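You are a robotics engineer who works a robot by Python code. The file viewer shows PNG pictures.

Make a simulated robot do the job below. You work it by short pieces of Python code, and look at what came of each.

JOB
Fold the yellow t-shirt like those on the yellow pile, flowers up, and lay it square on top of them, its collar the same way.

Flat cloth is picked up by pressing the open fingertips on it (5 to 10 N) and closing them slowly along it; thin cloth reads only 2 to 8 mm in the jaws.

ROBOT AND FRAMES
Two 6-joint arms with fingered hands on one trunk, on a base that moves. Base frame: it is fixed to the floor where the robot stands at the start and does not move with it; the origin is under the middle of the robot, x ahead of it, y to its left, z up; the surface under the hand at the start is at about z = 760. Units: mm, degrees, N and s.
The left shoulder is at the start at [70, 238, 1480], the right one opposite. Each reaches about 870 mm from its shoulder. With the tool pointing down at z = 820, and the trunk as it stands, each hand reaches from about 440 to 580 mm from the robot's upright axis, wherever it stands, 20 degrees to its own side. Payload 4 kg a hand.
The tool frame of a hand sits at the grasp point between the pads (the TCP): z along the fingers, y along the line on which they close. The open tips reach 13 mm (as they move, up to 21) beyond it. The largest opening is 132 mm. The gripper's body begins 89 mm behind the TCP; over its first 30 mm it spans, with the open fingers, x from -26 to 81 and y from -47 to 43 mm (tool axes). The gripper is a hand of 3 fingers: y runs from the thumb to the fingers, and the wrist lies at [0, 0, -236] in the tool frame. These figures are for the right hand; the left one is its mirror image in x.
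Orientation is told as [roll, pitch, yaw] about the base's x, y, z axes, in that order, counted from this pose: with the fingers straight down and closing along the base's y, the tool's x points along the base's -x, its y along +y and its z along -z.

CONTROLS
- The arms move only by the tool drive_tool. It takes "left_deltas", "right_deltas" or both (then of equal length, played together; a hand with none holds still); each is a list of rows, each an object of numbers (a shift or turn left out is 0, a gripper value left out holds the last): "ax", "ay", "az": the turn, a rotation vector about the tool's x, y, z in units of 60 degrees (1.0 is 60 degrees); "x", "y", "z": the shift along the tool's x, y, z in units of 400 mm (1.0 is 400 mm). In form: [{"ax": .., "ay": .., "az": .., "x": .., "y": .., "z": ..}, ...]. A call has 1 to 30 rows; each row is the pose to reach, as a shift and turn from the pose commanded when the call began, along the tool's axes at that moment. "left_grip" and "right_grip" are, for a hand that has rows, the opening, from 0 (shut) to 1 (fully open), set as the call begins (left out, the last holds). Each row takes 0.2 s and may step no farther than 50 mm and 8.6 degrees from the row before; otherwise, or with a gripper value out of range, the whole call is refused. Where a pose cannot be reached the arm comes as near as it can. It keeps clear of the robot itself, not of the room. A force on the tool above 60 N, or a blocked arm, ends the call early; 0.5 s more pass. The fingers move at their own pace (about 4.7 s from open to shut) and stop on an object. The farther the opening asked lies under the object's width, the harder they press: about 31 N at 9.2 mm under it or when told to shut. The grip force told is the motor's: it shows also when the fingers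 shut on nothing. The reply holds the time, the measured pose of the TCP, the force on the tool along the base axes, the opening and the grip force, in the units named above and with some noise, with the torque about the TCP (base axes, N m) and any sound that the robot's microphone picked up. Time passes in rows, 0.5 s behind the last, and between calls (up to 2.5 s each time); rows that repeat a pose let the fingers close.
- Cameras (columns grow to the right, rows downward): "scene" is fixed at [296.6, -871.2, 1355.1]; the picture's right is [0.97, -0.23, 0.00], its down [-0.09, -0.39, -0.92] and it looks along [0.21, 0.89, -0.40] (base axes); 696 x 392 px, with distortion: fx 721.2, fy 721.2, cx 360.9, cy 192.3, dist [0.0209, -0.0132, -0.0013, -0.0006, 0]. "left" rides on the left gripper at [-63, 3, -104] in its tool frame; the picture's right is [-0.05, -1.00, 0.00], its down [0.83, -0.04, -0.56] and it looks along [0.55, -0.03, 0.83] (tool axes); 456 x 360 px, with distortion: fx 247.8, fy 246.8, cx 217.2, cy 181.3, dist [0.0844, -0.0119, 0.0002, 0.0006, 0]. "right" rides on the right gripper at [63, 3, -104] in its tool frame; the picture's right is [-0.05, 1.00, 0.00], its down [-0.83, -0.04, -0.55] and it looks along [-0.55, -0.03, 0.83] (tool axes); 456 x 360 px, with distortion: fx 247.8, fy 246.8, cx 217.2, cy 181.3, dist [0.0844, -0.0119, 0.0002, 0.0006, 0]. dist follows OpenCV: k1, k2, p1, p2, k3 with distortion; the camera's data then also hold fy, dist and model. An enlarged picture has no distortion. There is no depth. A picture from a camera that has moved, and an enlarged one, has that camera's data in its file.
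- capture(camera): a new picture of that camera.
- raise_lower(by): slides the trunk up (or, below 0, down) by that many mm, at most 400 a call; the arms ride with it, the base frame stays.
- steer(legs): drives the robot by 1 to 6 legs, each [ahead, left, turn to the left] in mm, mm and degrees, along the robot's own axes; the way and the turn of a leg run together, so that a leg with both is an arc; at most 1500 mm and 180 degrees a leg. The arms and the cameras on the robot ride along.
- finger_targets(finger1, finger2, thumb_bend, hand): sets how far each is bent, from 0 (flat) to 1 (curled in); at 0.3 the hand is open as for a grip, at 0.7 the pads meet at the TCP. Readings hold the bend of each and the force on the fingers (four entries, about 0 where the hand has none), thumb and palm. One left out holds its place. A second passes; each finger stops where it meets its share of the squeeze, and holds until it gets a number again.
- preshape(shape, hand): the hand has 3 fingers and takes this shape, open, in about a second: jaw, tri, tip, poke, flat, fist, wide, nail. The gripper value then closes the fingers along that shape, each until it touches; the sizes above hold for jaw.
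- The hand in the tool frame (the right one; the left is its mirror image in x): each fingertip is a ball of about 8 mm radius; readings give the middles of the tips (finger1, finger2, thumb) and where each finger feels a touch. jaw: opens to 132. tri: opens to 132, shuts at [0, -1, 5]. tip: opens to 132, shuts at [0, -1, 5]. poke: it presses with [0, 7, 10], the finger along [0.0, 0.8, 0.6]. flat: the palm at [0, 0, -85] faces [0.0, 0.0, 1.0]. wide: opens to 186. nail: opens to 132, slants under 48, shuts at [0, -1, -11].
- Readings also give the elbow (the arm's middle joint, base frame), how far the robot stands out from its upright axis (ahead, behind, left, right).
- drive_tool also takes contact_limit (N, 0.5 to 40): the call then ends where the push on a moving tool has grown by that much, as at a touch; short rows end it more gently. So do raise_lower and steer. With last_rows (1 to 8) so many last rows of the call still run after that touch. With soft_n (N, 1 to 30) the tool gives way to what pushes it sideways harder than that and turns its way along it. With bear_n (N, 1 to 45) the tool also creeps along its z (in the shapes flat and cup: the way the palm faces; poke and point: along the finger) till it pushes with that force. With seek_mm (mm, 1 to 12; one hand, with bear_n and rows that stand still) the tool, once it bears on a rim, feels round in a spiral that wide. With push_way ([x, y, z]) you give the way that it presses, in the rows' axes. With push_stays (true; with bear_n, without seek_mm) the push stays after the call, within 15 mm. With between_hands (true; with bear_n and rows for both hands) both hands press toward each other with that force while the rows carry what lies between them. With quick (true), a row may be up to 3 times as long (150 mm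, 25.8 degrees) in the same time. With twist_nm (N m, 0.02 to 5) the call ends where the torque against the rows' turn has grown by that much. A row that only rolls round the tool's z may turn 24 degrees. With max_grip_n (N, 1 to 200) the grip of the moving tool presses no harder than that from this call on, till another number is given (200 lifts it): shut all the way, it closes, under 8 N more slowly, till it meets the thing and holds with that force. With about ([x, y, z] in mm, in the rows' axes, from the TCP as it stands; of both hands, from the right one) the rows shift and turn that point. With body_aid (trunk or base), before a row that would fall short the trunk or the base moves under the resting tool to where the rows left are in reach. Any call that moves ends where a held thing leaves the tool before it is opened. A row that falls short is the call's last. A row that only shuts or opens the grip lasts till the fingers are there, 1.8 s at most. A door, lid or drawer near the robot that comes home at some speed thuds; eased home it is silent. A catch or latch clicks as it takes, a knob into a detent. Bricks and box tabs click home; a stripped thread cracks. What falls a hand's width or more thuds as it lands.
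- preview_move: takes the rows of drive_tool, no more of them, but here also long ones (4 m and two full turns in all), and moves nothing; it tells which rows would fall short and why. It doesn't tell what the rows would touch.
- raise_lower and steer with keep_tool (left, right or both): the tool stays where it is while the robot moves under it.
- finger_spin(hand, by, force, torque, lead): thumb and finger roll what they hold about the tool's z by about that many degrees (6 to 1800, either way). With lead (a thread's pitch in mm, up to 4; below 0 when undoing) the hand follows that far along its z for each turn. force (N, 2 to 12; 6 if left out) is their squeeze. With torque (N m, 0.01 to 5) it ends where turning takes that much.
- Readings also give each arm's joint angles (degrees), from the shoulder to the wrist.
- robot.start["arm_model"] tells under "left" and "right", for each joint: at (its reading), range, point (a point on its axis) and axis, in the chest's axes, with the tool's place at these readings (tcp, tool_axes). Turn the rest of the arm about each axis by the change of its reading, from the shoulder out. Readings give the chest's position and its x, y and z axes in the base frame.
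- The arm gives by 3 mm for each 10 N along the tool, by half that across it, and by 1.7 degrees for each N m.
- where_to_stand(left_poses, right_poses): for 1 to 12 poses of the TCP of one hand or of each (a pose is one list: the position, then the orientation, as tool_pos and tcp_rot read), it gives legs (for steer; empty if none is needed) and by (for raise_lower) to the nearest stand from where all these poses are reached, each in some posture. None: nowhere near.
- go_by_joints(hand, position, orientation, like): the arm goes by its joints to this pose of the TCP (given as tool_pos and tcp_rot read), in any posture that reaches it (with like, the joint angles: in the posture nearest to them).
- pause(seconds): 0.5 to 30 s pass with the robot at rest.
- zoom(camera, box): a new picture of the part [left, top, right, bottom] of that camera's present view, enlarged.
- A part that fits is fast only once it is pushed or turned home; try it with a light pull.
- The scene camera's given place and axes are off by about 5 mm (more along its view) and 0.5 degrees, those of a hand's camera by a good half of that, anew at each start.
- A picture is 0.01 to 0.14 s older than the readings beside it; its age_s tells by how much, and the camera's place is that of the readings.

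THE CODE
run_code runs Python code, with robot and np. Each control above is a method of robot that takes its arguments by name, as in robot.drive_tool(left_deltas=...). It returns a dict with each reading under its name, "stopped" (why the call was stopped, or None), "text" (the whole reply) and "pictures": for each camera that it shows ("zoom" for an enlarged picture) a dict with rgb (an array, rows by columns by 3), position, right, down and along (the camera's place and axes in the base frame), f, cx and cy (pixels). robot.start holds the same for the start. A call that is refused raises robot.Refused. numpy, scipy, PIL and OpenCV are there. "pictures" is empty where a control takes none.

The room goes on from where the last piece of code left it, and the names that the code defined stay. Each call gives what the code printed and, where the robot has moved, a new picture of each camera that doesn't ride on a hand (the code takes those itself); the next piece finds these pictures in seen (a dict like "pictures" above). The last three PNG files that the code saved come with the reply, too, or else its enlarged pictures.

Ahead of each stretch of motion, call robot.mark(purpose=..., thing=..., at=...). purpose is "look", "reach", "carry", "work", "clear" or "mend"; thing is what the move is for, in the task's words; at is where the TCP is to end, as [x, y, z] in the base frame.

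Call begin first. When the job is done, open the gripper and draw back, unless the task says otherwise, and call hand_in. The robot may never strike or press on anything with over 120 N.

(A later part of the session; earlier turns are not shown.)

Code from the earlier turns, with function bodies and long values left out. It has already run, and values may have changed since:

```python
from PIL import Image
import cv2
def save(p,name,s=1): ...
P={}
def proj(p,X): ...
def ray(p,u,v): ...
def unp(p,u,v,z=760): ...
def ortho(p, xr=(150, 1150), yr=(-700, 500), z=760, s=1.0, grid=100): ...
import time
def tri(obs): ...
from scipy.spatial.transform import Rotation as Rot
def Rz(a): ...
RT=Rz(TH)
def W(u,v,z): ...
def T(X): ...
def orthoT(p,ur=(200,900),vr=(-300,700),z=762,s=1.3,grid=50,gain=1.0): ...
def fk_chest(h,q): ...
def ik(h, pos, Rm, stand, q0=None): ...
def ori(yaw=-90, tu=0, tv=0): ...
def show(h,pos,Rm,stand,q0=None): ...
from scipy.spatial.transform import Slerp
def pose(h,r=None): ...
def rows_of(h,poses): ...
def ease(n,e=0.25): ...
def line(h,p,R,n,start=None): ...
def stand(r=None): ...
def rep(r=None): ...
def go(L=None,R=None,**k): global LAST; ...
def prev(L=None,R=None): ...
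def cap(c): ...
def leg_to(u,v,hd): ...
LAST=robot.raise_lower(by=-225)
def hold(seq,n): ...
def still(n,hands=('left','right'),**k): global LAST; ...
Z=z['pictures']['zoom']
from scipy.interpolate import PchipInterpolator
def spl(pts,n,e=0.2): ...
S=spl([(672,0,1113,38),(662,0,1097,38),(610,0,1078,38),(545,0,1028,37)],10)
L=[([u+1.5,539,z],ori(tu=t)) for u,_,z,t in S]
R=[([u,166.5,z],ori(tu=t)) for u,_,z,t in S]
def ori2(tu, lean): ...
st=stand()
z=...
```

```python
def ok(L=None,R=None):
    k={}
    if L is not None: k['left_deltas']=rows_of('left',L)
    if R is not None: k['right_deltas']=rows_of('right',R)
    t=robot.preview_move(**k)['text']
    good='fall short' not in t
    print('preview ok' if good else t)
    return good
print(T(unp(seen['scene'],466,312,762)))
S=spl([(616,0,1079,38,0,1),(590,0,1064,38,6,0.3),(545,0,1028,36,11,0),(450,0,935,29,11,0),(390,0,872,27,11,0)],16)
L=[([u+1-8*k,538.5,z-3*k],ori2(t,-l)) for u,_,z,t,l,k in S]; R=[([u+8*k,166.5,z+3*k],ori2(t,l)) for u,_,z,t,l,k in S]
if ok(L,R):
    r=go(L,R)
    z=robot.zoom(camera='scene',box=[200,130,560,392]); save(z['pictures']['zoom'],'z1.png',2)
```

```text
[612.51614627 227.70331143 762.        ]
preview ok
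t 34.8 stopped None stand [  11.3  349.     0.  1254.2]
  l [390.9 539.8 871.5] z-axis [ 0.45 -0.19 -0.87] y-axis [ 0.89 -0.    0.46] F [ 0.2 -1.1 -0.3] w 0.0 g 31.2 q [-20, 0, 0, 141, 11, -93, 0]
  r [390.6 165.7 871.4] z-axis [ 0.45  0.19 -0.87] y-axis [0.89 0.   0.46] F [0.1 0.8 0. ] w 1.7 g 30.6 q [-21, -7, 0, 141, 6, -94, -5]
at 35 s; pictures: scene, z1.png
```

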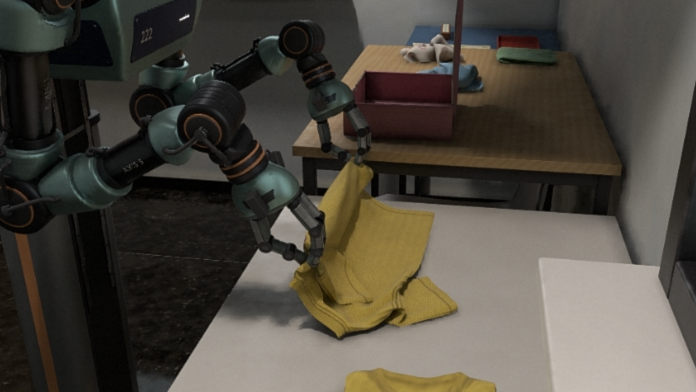

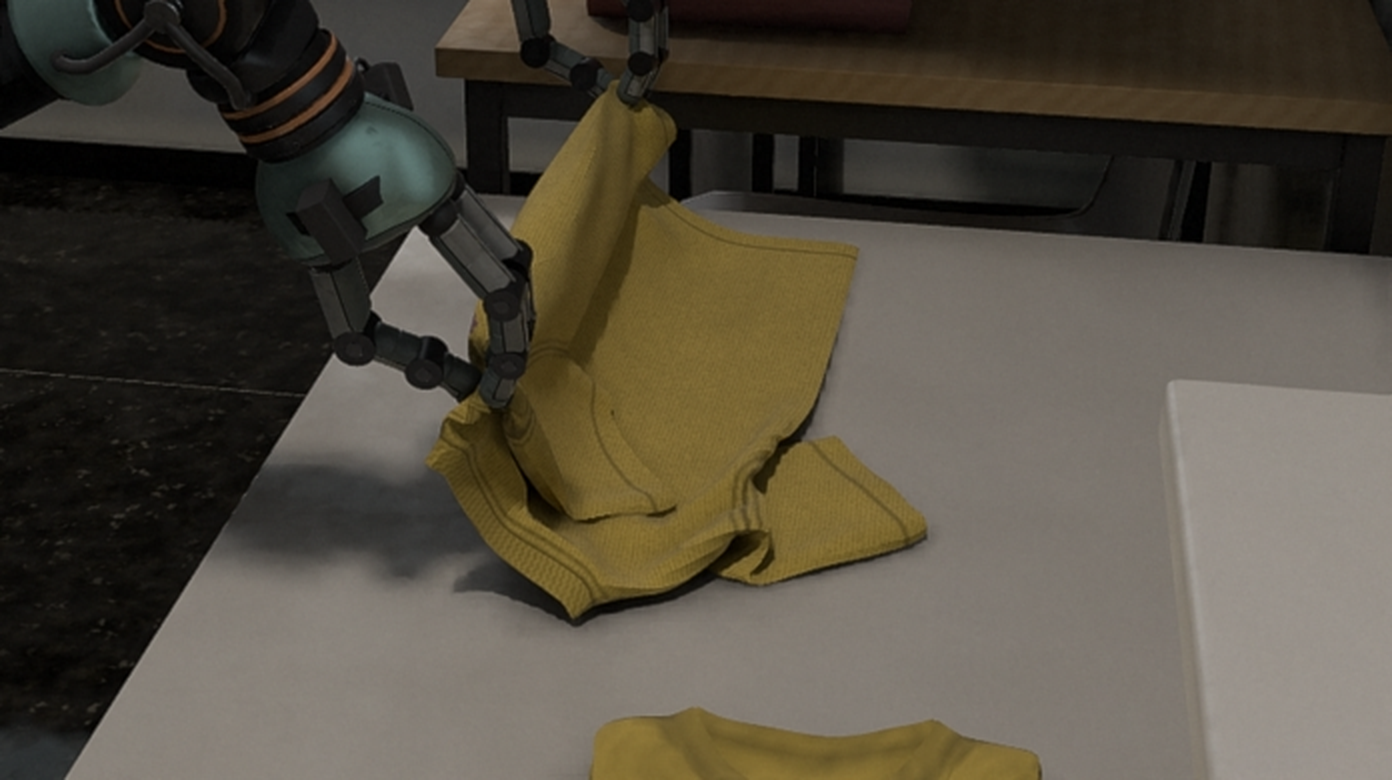

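```python
Image.fromarray(orthoT(seen['scene'],ur=(230,750),vr=(30,650),z=765,s=1.8,gain=1.2)).save('z2.png')
z=robot.zoom(camera='scene',box=[310,255,470,345]); save(z['pictures']['zoom'],'z1.png',2)
save(cap('right'),'right.png',2)
```

```text
at 35 s; pictures: z2.png, z1.png, right.png
```

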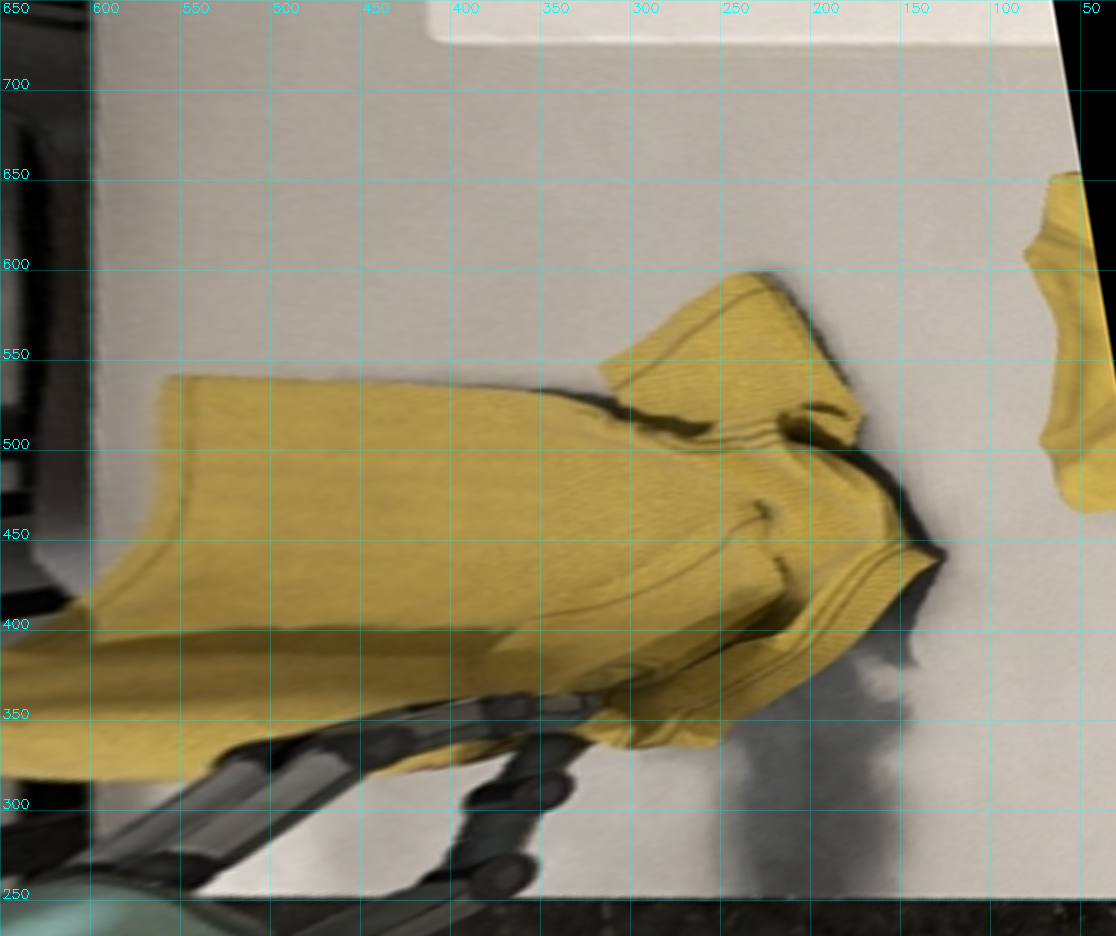

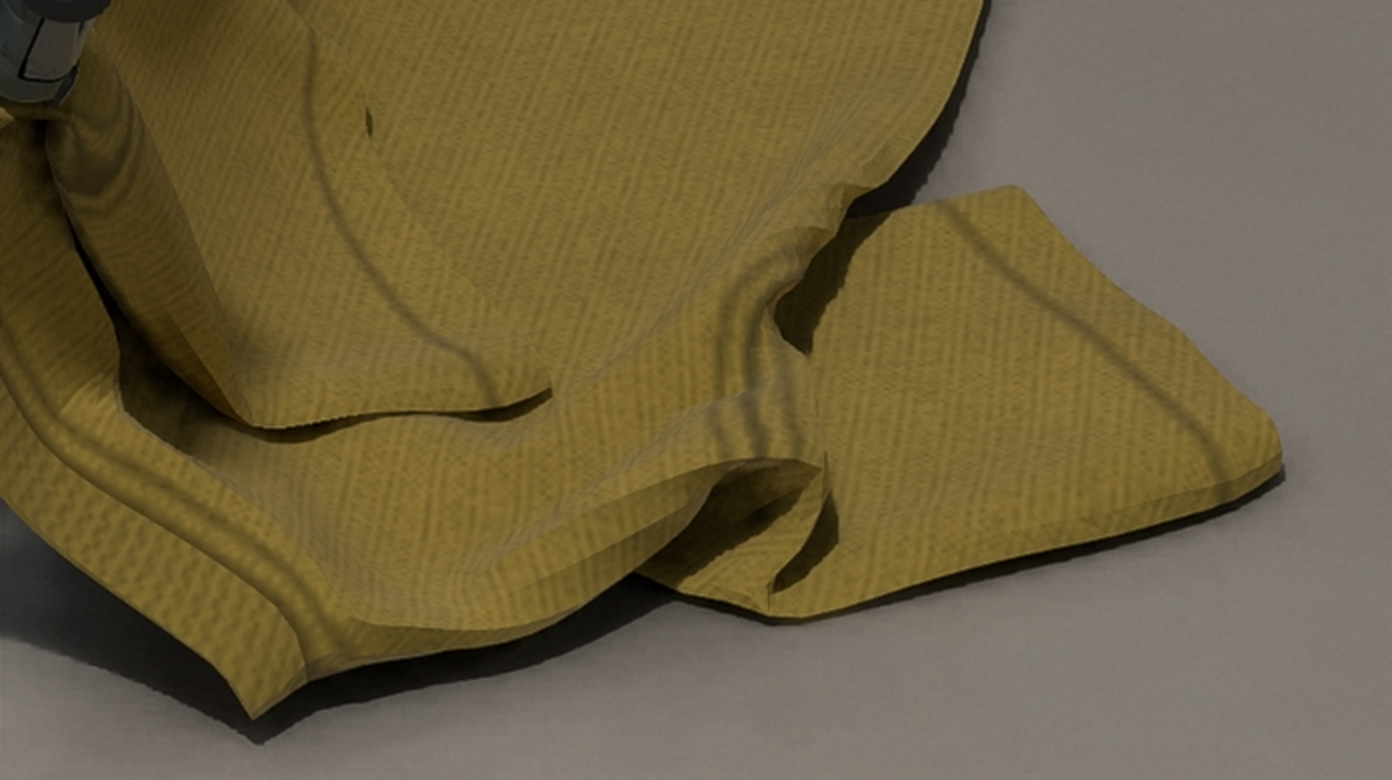

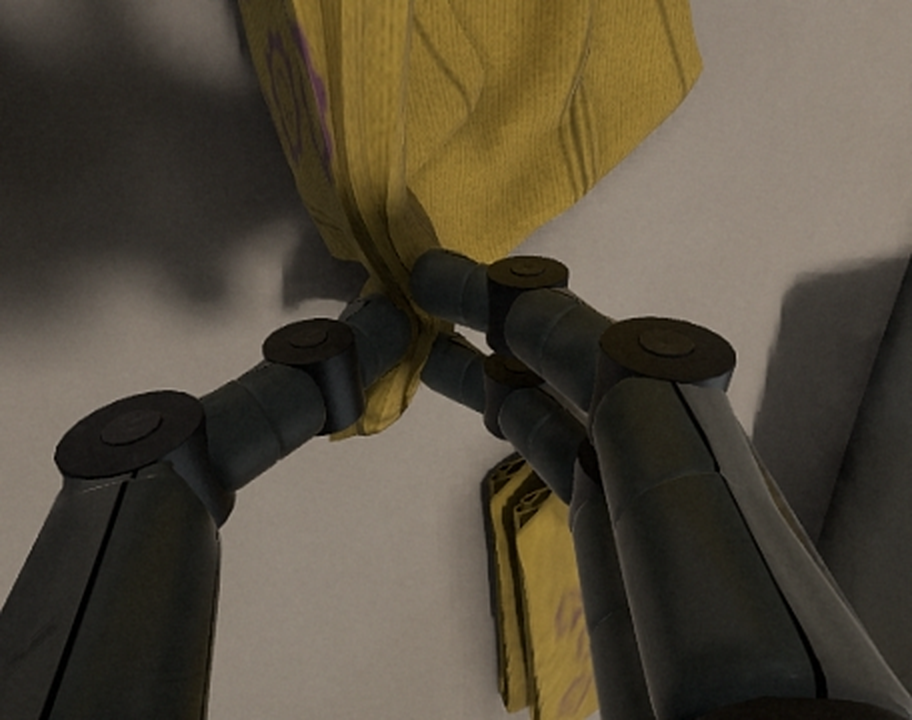

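```python
S=spl([(390.6,0,871.5,27,11),(345,0,818,28,10),(320,0,794,29,9),(309,0,788,30,8)],8)
L=[([u+2,539,z],ori2(t,-l)) for u,_,z,t,l in S]; R=[([u,166,z],ori2(t,l)) for u,_,z,t,l in S]
if ok(L,R):
    r=go(L,R)
    z=robot.zoom(camera='scene',box=[170,150,490,392]); save(z['pictures']['zoom'],'z1.png',2.2)
    save(cap('right'),'right.png',2); save(cap('left'),'left.png',2)
```

```text
right hand would fall short: row 6, 7, 8 (row 6: the arm would meet the robot's body; short by 7.0 mm and 0.0 degrees; the last pose is in reach with the trunk moved by 50.0 mm; with body_aid the robot looks for a place from which the rows are in reach)
left fingertips at the last pose, as now bent (base frame): [[493.0, 366.0, 788.0], [506.0, 386.0, 786.0], [488.0, 381.0, 782.0]]
right fingertips at the last pose, as now bent (base frame): [[360.0, 44.0, 787.0], [353.0, 21.0, 783.0], [342.0, 38.0, 779.0]]
at 35 s; pictures: scene
```

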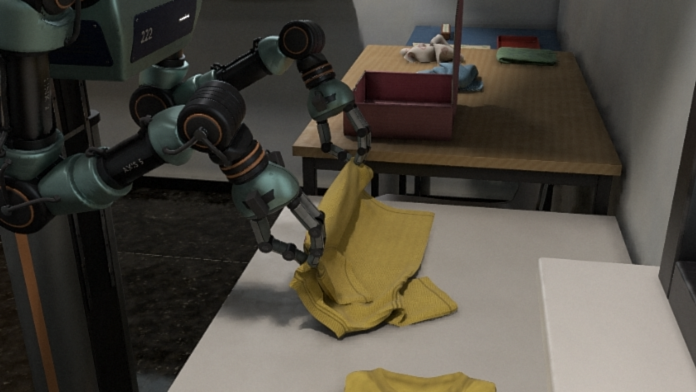

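```python
S=spl([(390.6,0,871.5,27,11),(345,0,818,28,12),(320,0,794,29,13),(309,0,789,30,13)],8)
L=[([u+2,539,z],ori2(t,-11+0*l)) for u,_,z,t,l in S]; R=[([u,166,z],ori2(t,l)) for u,_,z,t,l in S]
if ok(L,R):
    r=go(L,R)
    z=robot.zoom(camera='scene',box=[170,150,490,392]); save(z['pictures']['zoom'],'z1.png',2.2)
    save(cap('right'),'right.png',2); save(cap('left'),'left.png',2)
```

```text
preview ok
t 37.6 stopped None stand [  11.3  349.     0.  1254.2]
  l [310.2 539.2 790.4] z-axis [ 0.49 -0.18 -0.85] y-axis [0.87 0.   0.5 ] F [ 0.1 -0.6 -0.4] w 0.0 g 30.4 q [-44, -1, 0, 138, 11, -64, -6]
  r [310.2 165.7 788.5] z-axis [ 0.49  0.23 -0.84] y-axis [ 0.86 -0.    0.5 ] F [0.  0.7 0.2] w 1.7 g 31.0 q [-44, -1, 0, 137, 14, -63, -8]
at 38 s; pictures: scene, z1.png, right.png, left.png
```

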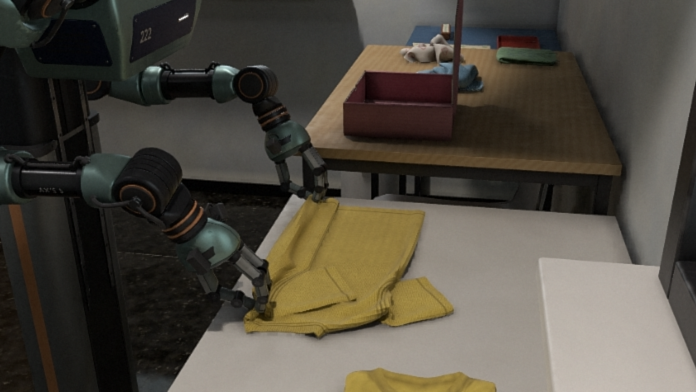

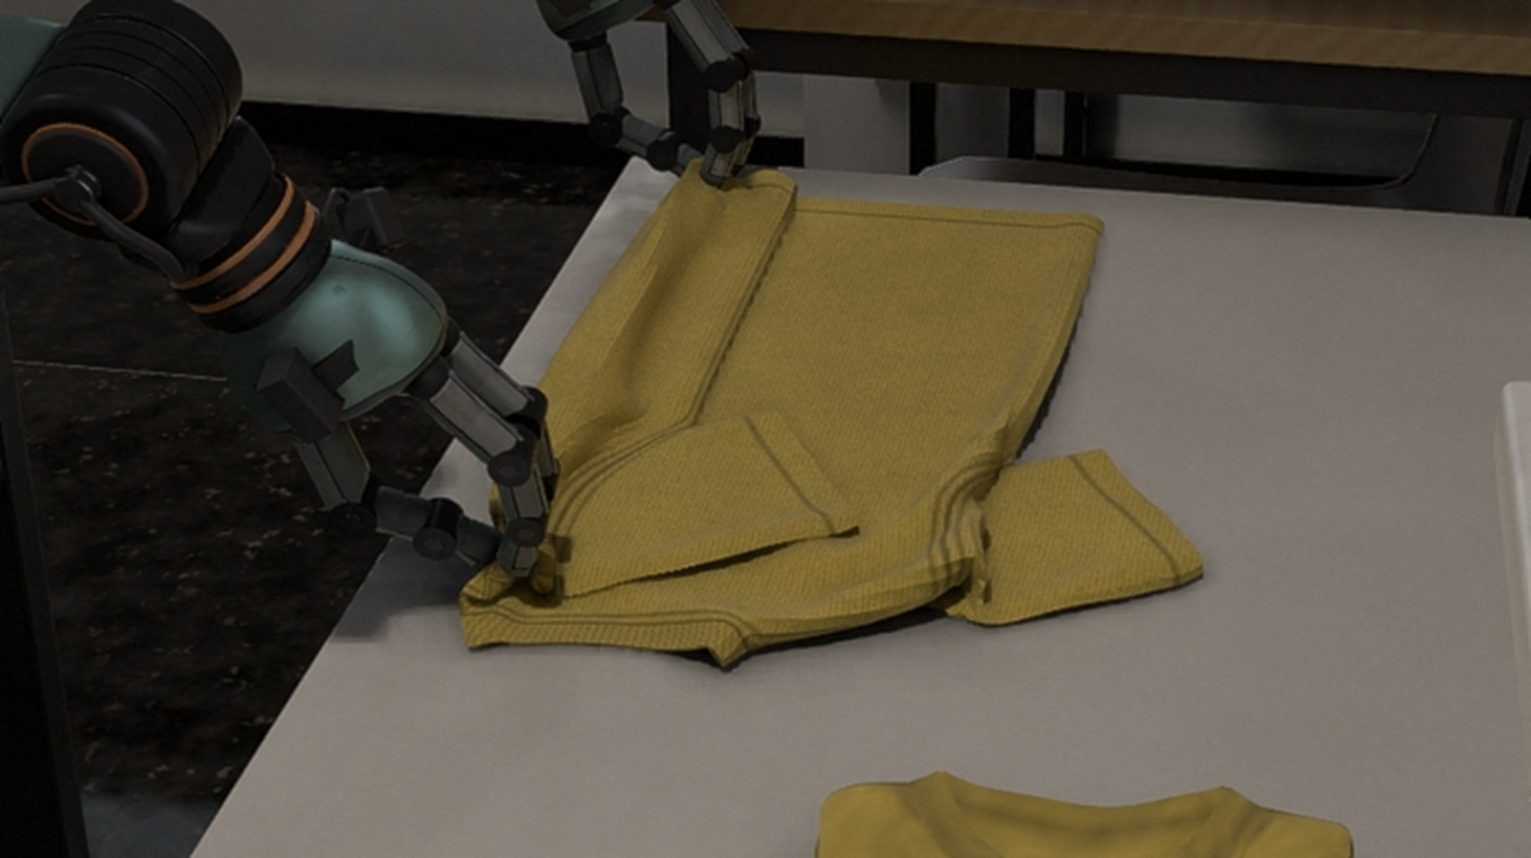

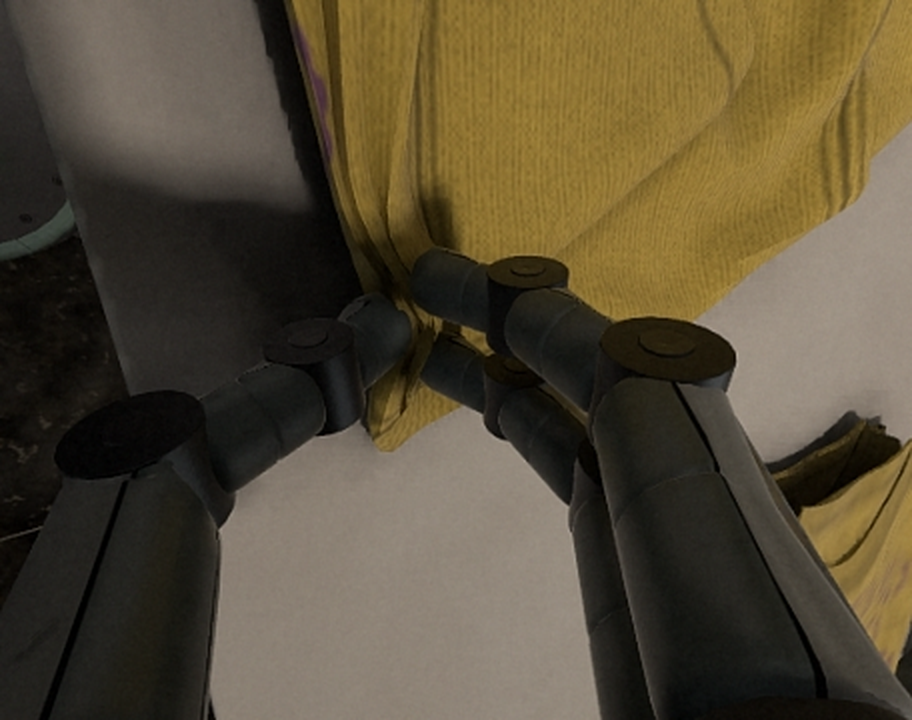

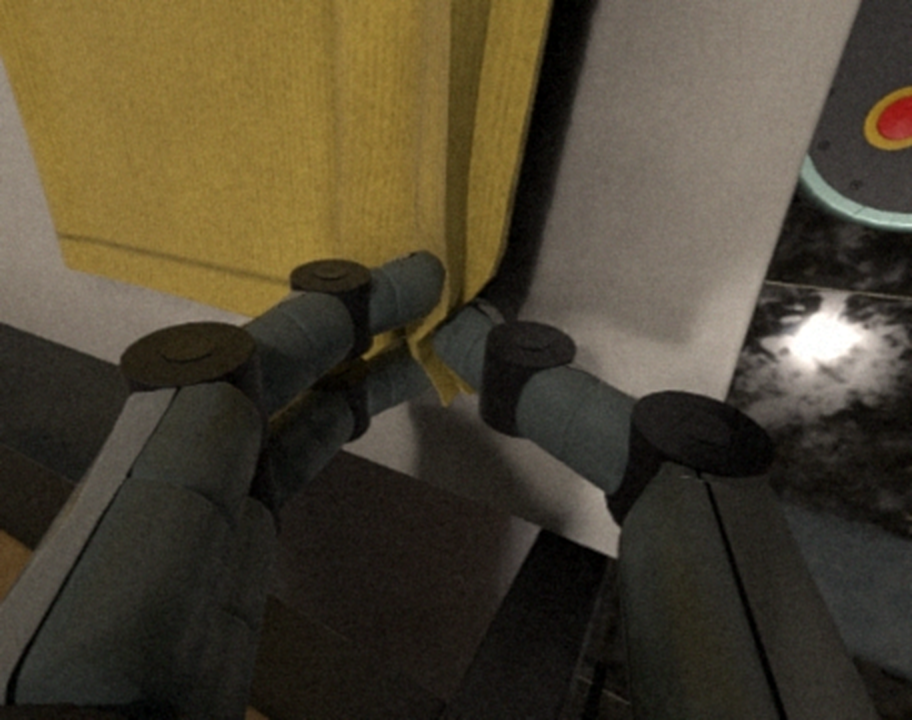

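```python
robot.mark(purpose='clear',thing='yellow t-shirt',at=W(400,166,880).round().tolist())
seq=[(310,789,30,13)]*2+[(309,790,30,13),(308,792,30,13),(307,794,29,13),(306,797,28,13)]
S=spl([(306,0,797,28,13),(310,0,825,20,13),(350,0,862,18,13),(430,0,885,16,11)],9)
seq+=[(u,z,t,l) for u,_,z,t,l in S]
L=[([u,539,z+1],ori2(t,-l+2)) for u,z,t,l in seq]; R=[([u,166,z],ori2(t,l)) for u,z,t,l in seq]
if ok(L,R):
    r=go(L,R,left_grip=0.28,right_grip=0.28)
    z=robot.zoom(camera='scene',box=[170,150,490,392]); save(z['pictures']['zoom'],'z1.png',2.2)
    cap('right');cap('left')
    Image.fromarray(orthoT(seen['scene'] if False else cap('scene'),ur=(230,750),vr=(30,650),z=765,s=1.8,gain=1.2)).save('z2.png')
    Image.fromarray(np.hstack([P['left']['rgb'],P['right']['rgb']])).resize((1596,630),Image.LANCZOS).save('z3.png')
```

```text
preview ok
t 41.8 stopped None stand [  11.3  349.     0.  1254.2]
  l [430.6 539.  885.5] z-axis [ 0.27 -0.17 -0.95] y-axis [ 0.96 -0.    0.28] F [-0.1 -0.1 -0.1] w 36.7 g 0.1 q [-2, -3, 0, 131, 7, -113, 2]
  r [429.2 166.  884. ] z-axis [ 0.27  0.2  -0.94] y-axis [0.96 0.   0.28] F [-0.1 -0.2 -0.1] w 38.8 g 0.0 q [-2, -4, 0, 131, 8, -113, 2]
at 42 s; pictures: scene, z1.png, z2.png, z3.png
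```

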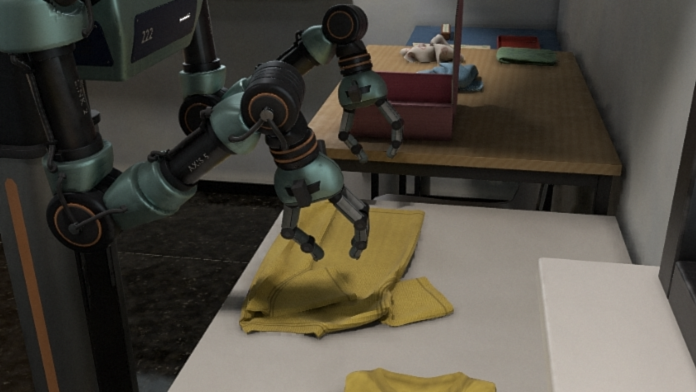

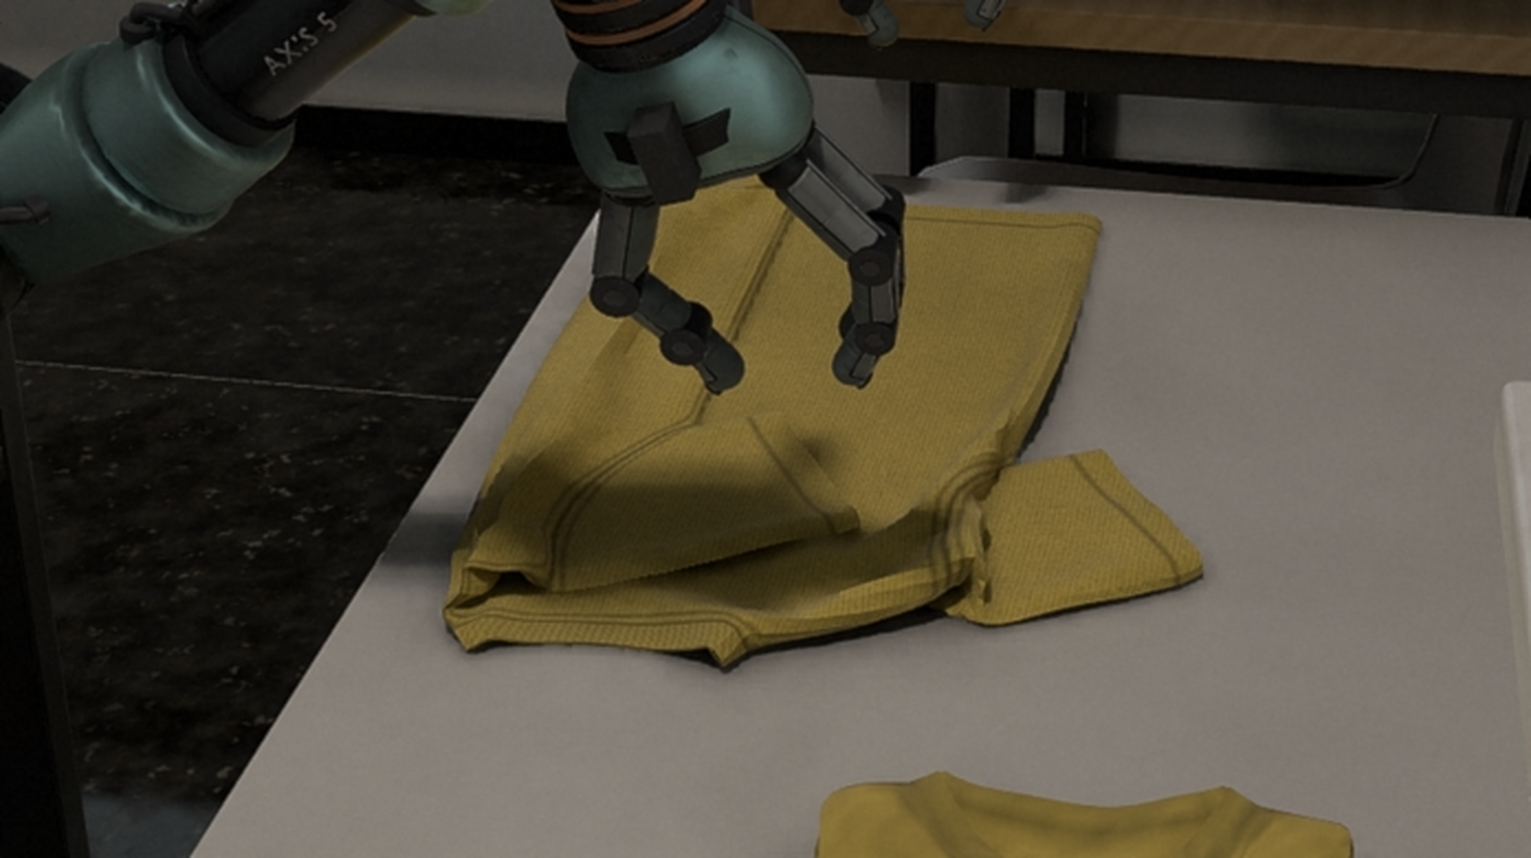

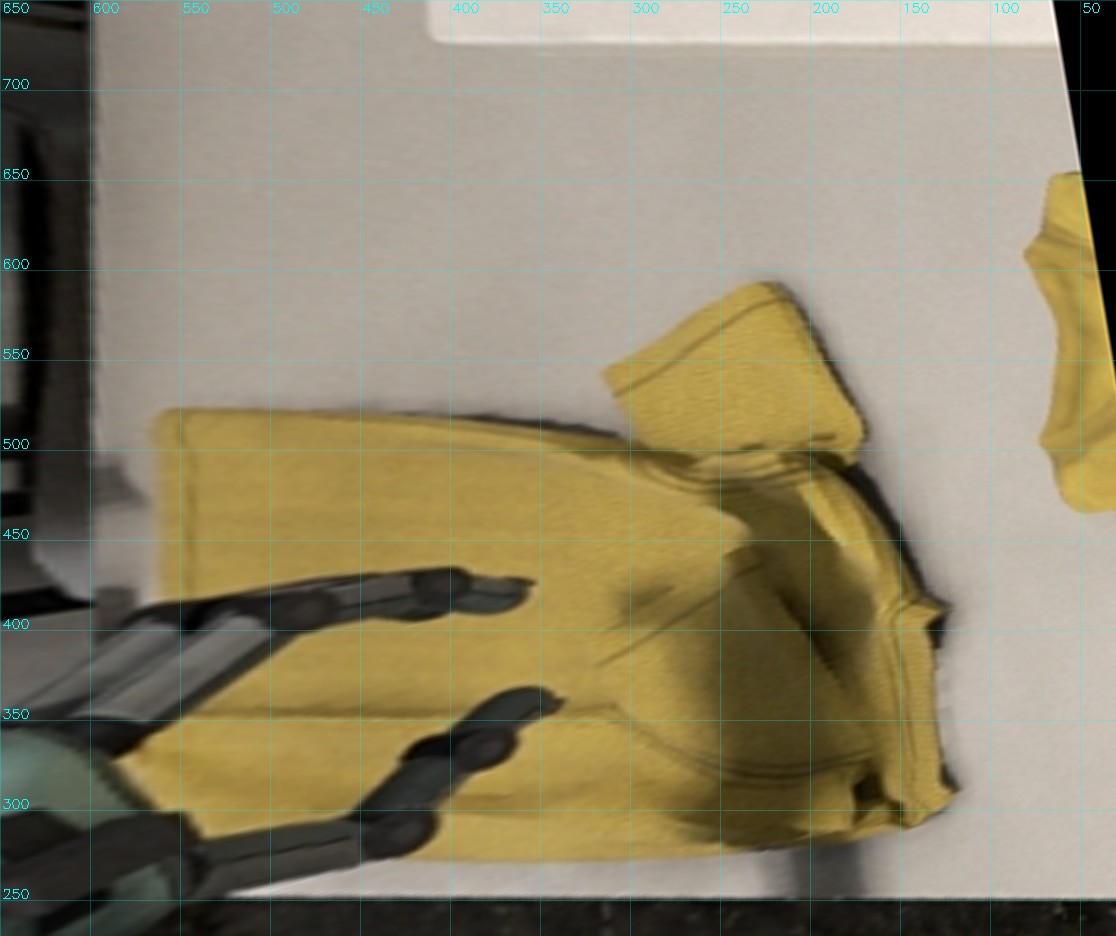

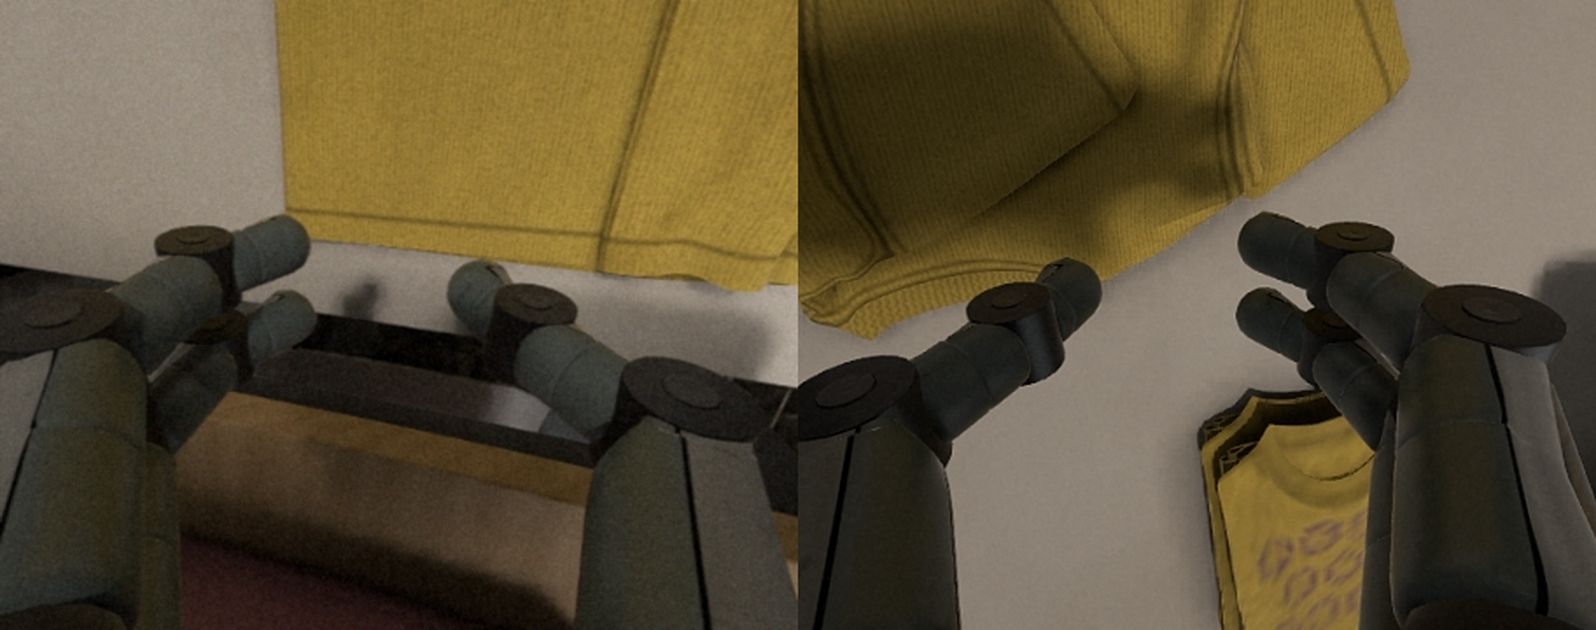

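```python
Image.fromarray(orthoT(P['right'],ur=(250,650),vr=(80,300),z=765,s=2.5,gain=1.3)).save('z1.png')
Image.fromarray(orthoT(P['left'],ur=(250,650),vr=(430,620),z=764,s=2.5,gain=1.2)).save('z2.png')
z=robot.zoom(camera='scene',box=[350,255,470,345]); save(z['pictures']['zoom'],'z3.png',1.6)
def test(h,poses):
    t=robot.preview_move(**{h+'_deltas':rows_of(h,poses)})['text'].split('\n')[0]
    return 'ok' if 'fall short' not in t else t[:130]
for lean in (0,5,10):
    print('pinch',lean,test('right',[([555,228,800],ori2(0,lean)),([555,228,775],ori2(0,lean))]))
print('left pinch',test('left',[([494,540,800],ori2(0,0)),([494,540,775],ori2(0,0))]))
for lean in (10,15,20,25,30):
    print('apex',lean,test('right',[([455,228,890],ori2(15,lean))]),'| end',test('right',[([350,228,785],ori2(10,lean))]),'| sweep',test('right',[([310,228,785],ori2(5,lean))]))
for lean in (0,5,10):
    print('L apex',lean,test('left',[([455,540,825],ori2(5,-lean))]),'| end',test('left',[([416,540,785],ori2(5,-lean))]),'| sweep',test('left',[([370,540,785],ori2(0,-lean))]))
```

```text
pinch 0 right hand would fall short: row 1, 2 (row 1: the arm would meet the robot's body; short by 135.0 mm and 17.0 degrees; the last po
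pinch 5 right hand would fall short: row 1, 2 (row 1: the arm would meet the robot's body; short by 123.0 mm and 13.0 degrees; the last po
pinch 10 right hand would fall short: row 1, 2 (row 1: the arm would meet the robot's body; short by 92.0 mm and 9.0 degrees; another postu
left pinch ok
apex 10 right hand would fall short: row 1 (row 1: the arm would meet the robot's body; short by 53.0 mm and 1.0 degrees; no clear posture | end right hand would fall short: row 1 (row 1: the arm would meet the robot's body; short by 113.0 mm and 5.0 degrees; no clear postur | sweep right hand would fall short: row 1 (row 1: the arm would meet the robot's body; short by 136.0 mm and 9.0 degrees; no clear postur
apex 15 right hand would fall short: row 1 (row 1: the arm would meet the robot's body; short by 48.0 mm and 3.0 degrees; no clear posture | end right hand would fall short: row 1 (row 1: the arm would meet the robot's body; short by 101.0 mm and 5.0 degrees; the last pose i | sweep right hand would fall short: row 1 (row 1: the arm would meet the robot's body; short by 123.0 mm and 9.0 degrees; the last pose i
apex 20 right hand would fall short: row 1 (row 1: the arm would meet the robot's body; short by 27.0 mm and 3.0 degrees; the last pose is | end right hand would fall short: row 1 (row 1: the arm would meet the robot's body; short by 68.0 mm and 6.0 degrees; the last pose is | sweep right hand would fall short: row 1 (row 1: the arm would meet the robot's body; short by 91.0 mm and 8.0 degrees; the last pose is
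apex 25 ok | end ok | sweep ok
apex 30 ok | end ok | sweep ok
L apex 0 left hand would fall short: row 1 (row 1: the arm would meet the robot's body; short by 22.0 mm and 5.0 degrees; the last pose is  | end left hand would fall short: row 1 (row 1: the arm would meet the robot's body; short by 40.0 mm and 6.0 degrees; the last pose is  | sweep left hand would fall short: row 1 (row 1: the arm would meet the robot's body; short by 57.0 mm and 9.0 degrees; the last pose is 
L apex 5 ok | end ok | sweep ok
L apex 10 ok | end ok | sweep ok
at 42 s; pictures: scene, z1.png, z2.png, z3.png
```

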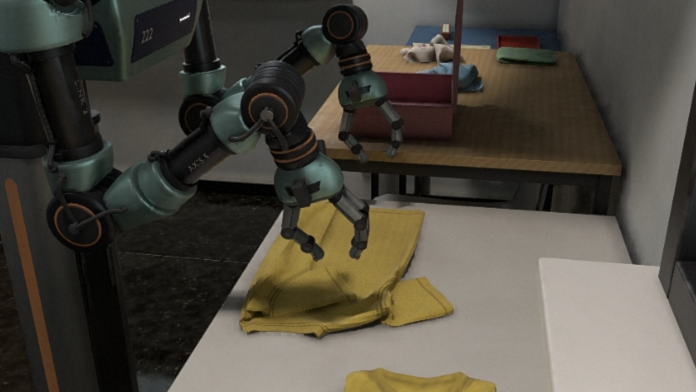

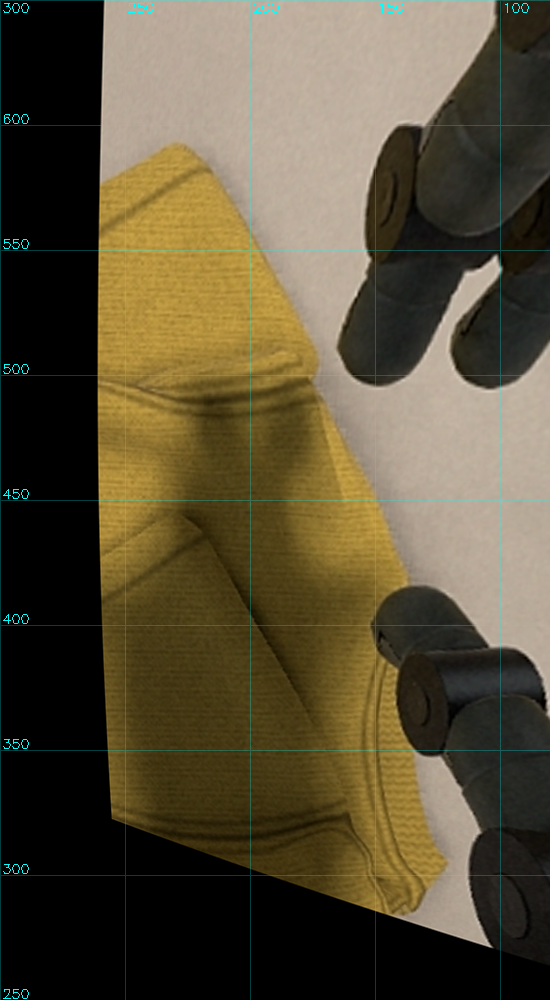

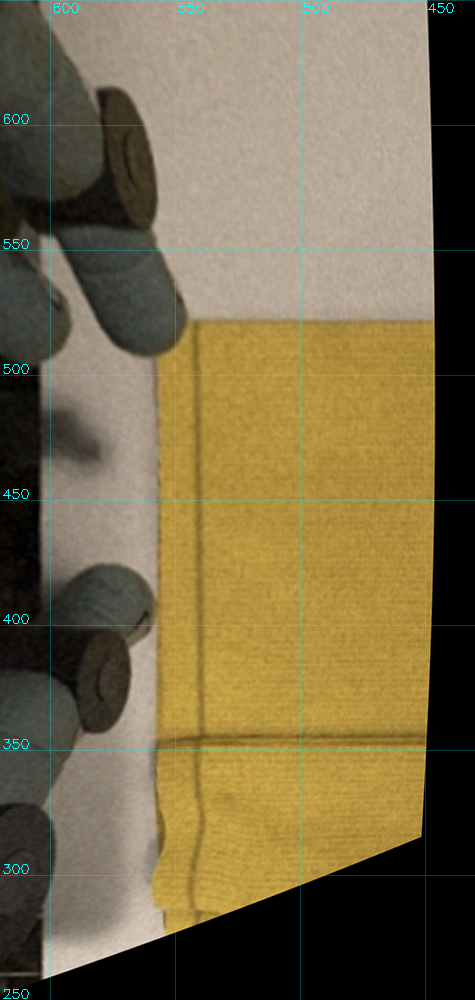

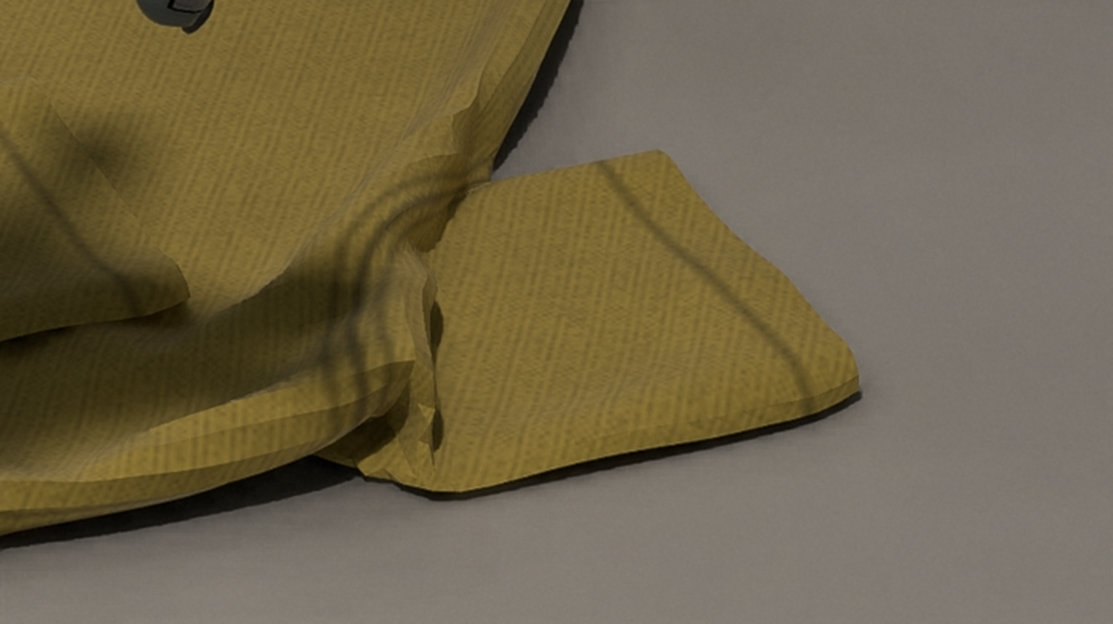

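```python
def fkT(h,q,st=None):
    st=st or stand(); Rc=Rz(st[2]); c=np.array([st[0],st[1],st[3]])+Rc@np.array([2.5,0,0])
    p,R,pts=fk_chest(h,q); return Rc@p+c,Rc@R,[Rc@x+c for x in pts]
qn=np.array(LAST['right_joint angles'],float)
print(fkT('right',qn)[0],pose('right')[0])
def jtest(h,qs,n=4):
    q=np.array(LAST[h+'_joint angles'],float); ps=[]
    for q1 in qs:
        q1=np.array(q1,float)
        for s in np.arange(1,n+1)/n: ps.append(fkT(h,q+(q1-q)*s)[:2])
        q=q1
    return test(h,ps)
t0=time.time()
for q4 in (50,110):
  for q1 in (-40,-20,0,15,30,45,60,75):
    lo,hi=-23.0,3.0
    base=[q1,3,0,q4,0,-70,0]
    if jtest('right',[base,[q1,-22.5,0,q4,0,-70,0]])=='ok': print(q4,q1,'all'); continue
    for i in range(4):
        m=(lo+hi)/2
        if jtest('right',[base,[q1,m,0,q4,0,-70,0]])=='ok': hi=m
        else: lo=m
    print(q4,q1,'q2 min',round(hi,1))
print(time.time()-t0, robot.capture(camera='scene').get('t'))
```

```text
[427.22920253 166.91943584 886.22414837] [429.24822232 166.00236033 884.        ]
50 -40 q2 min -3.5
50 -20 q2 min -8.4
50 0 q2 min -10.0
50 15 q2 min -8.4
50 30 q2 min -11.6
50 45 q2 min -16.5
50 60 q2 min -19.8
50 75 all
110 -40 q2 min -8.4
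110 -20 q2 min -8.4
110 0 q2 min -10.0
110 15 q2 min -8.4
110 30 q2 min -11.6
110 45 q2 min -16.5
110 60 q2 min -19.8
110 75 all
9.380248308181763 None
at 42 s; pictures: scene
```

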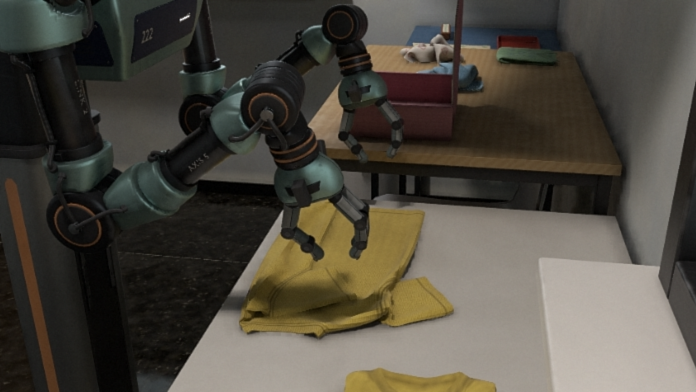

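```python
def q2min(q1): return np.interp(q1,[-66,-40,-20,0,15,30,45,60,75],[-3,-4,-8,-9,-8.4,-11.6,-16.5,-19.8,-23])
def margin(h,pos,Rm,st,q0=None):
    q,e,pts=ik(h,pos,Rm,st,q0)
    return min(q[1]-q2min(q[0]),(q[3]-8)/3,(143-q[3])/2,(115-abs(q[5]))/2)-e,q
for st in [(11,385,0,1254),(-30,380,0,1254),(-60,380,0,1254),(-80,375,0,1254),(-30,380,0,1320),(11,385,0,1320)]:
    out=[]
    for h,p,o in [('right',[555,228,775],ori2(0,0)),('right',[555,228,775],ori2(0,4)),('right',[455,228,890],ori2(15,12)),('right',[350,228,785],ori2(5,12)),('right',[310,228,785],ori2(0,12)),('left',[494,540,775],ori2(0,0)),('left',[494,540,775],ori2(0,-4)),('left',[455,540,825],ori2(5,-10)),('left',[370,540,785],ori2(0,-10))]:
        out.append(round(margin(h,p,o,st)[0],1))
    print(st,out)
```

```text
(11, 385, 0, 1254) [np.float64(-0.4), np.float64(1.8), np.float64(-2.4), np.float64(-3.0), np.float64(-4.3), np.float64(-5.4), np.float64(-2.7), np.float64(-1.3), np.float64(-3.5)]
(-30, 380, 0, 1254) [np.float64(2.9), np.float64(4.6), np.float64(-1.8), np.float64(-2.2), np.float64(-3.4), np.float64(-1.5), np.float64(0.8), np.float64(1.1), np.float64(0.1)]
(-60, 380, 0, 1254) [np.float64(6.4), np.float64(7.9), np.float64(-0.5), np.float64(-0.6), np.float64(-1.6), np.float64(1.0), np.float64(3.0), np.float64(2.4), np.float64(1.1)]
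(-80, 375, 0, 1254) [np.float64(8.4), np.float64(9.8), np.float64(-0.1), np.float64(-0.8), np.float64(-1.9), np.float64(3.2), np.float64(5.1), np.float64(4.2), np.float64(2.5)]
(-30, 380, 0, 1320) [np.float64(4.6), np.float64(6.1), np.float64(-0.1), np.float64(0.1), np.float64(-0.8), np.float64(-0.1), np.float64(1.9), np.float64(2.3), np.float64(1.7)]
(11, 385, 0, 1320) [np.float64(1.0), np.float64(2.9), np.float64(-0.4), np.float64(-0.3), np.float64(-1.3), np.float64(-3.3), np.float64(-1.0), np.float64(0.5), np.float64(-0.9)]
at 42 s; pictures: none, as the robot has not moved
```

```python
robot.mark(purpose='reach',thing='yellow t-shirt',at=W(554,232,776).round().tolist())
LAST=robot.steer(legs=[leg_to(-60,380,0)]); rep()
def path(h,way,n):
    # way: list of (pos,R); smooth through them from the present pose
    way=[pose(h)]+list(way); p=np.array([w[0] for w in way],float)
    d=np.r_[0,np.cumsum(np.linalg.norm(np.diff(p,axis=0),axis=1)+1e-3)]; d/=d[-1]
    s=np.clip(ease(n),0,1); pp=PchipInterpolator(d,p)(s)
    Rs=Slerp(d,Rot.from_matrix([w[1] for w in way]))(s).as_matrix()
    return list(zip(pp,Rs))
L=path('left',[([450,546,840],ori2(8,-8)),([494,538,794],ori2(0,0))],10)
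R=path('right',[([480,222,850],ori2(8,13)),([554,232,794],ori2(0,0))],10)
if ok(L,R):
    r=go(L,R,left_grip=0.25,right_grip=0.25)
    cap('right');cap('left')
    def marks(h,z=764):
        p,Rr=pose(h); im=P[h]['rgb'].copy(); im=cv2.resize(im,None,fx=1.75,fy=1.75,interpolation=cv2.INTER_CUBIC)
        for tp in LAST[h+'_fingertips']:
            X=p+Rr@np.array(tp); X[2]=z
            uv=(proj(P[h],RT@X)+0.5)*1.75; cv2.circle(im,(int(uv[0]),int(uv[1])),4,(255,0,0),-1)
        return im
    Image.fromarray(np.hstack([marks('left'),marks('right')])).save('z1.png')
```

```text
t 43.4 stopped None stand [ -60.2  378.9    0.1 1254.2]
  l [359.7 569.5 885.5] z-axis [ 0.27 -0.16 -0.95] y-axis [ 0.96 -0.    0.28] F [ 0.4  0.2 -0.3] w 36.7 g 0.1 q [-2, -4, 0, 131, 6, -113, 1]
  r [358.8 196.6 884.4] z-axis [ 0.27  0.2  -0.94] y-axis [0.96 0.   0.28] F [ 0.1  0.2 -0.1] w 38.8 g 0.1 q [-2, -4, 0, 131, 8, -113, 2]
preview ok
t 46.0 stopped None stand [ -60.1  378.9    0.1 1254.2]
  l [493.6 537.6 794.9] z-axis [ 0.  0. -1.] y-axis [ 1. -0.  0.] F [-0.1  0.1 -0.1] w 32.0 g 0.0 q [26, -11, 0, 77, -10, -104, 2]
  r [554.4 232.2 794.4] z-axis [ 0.  0. -1.] y-axis [1. 0. 0.] F [-0.2 -0.3 -0.3] w 33.0 g 0.1 q [40, -10, 0, 55, -7, -95, 6]
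at 46 s; pictures: scene, z1.png
```

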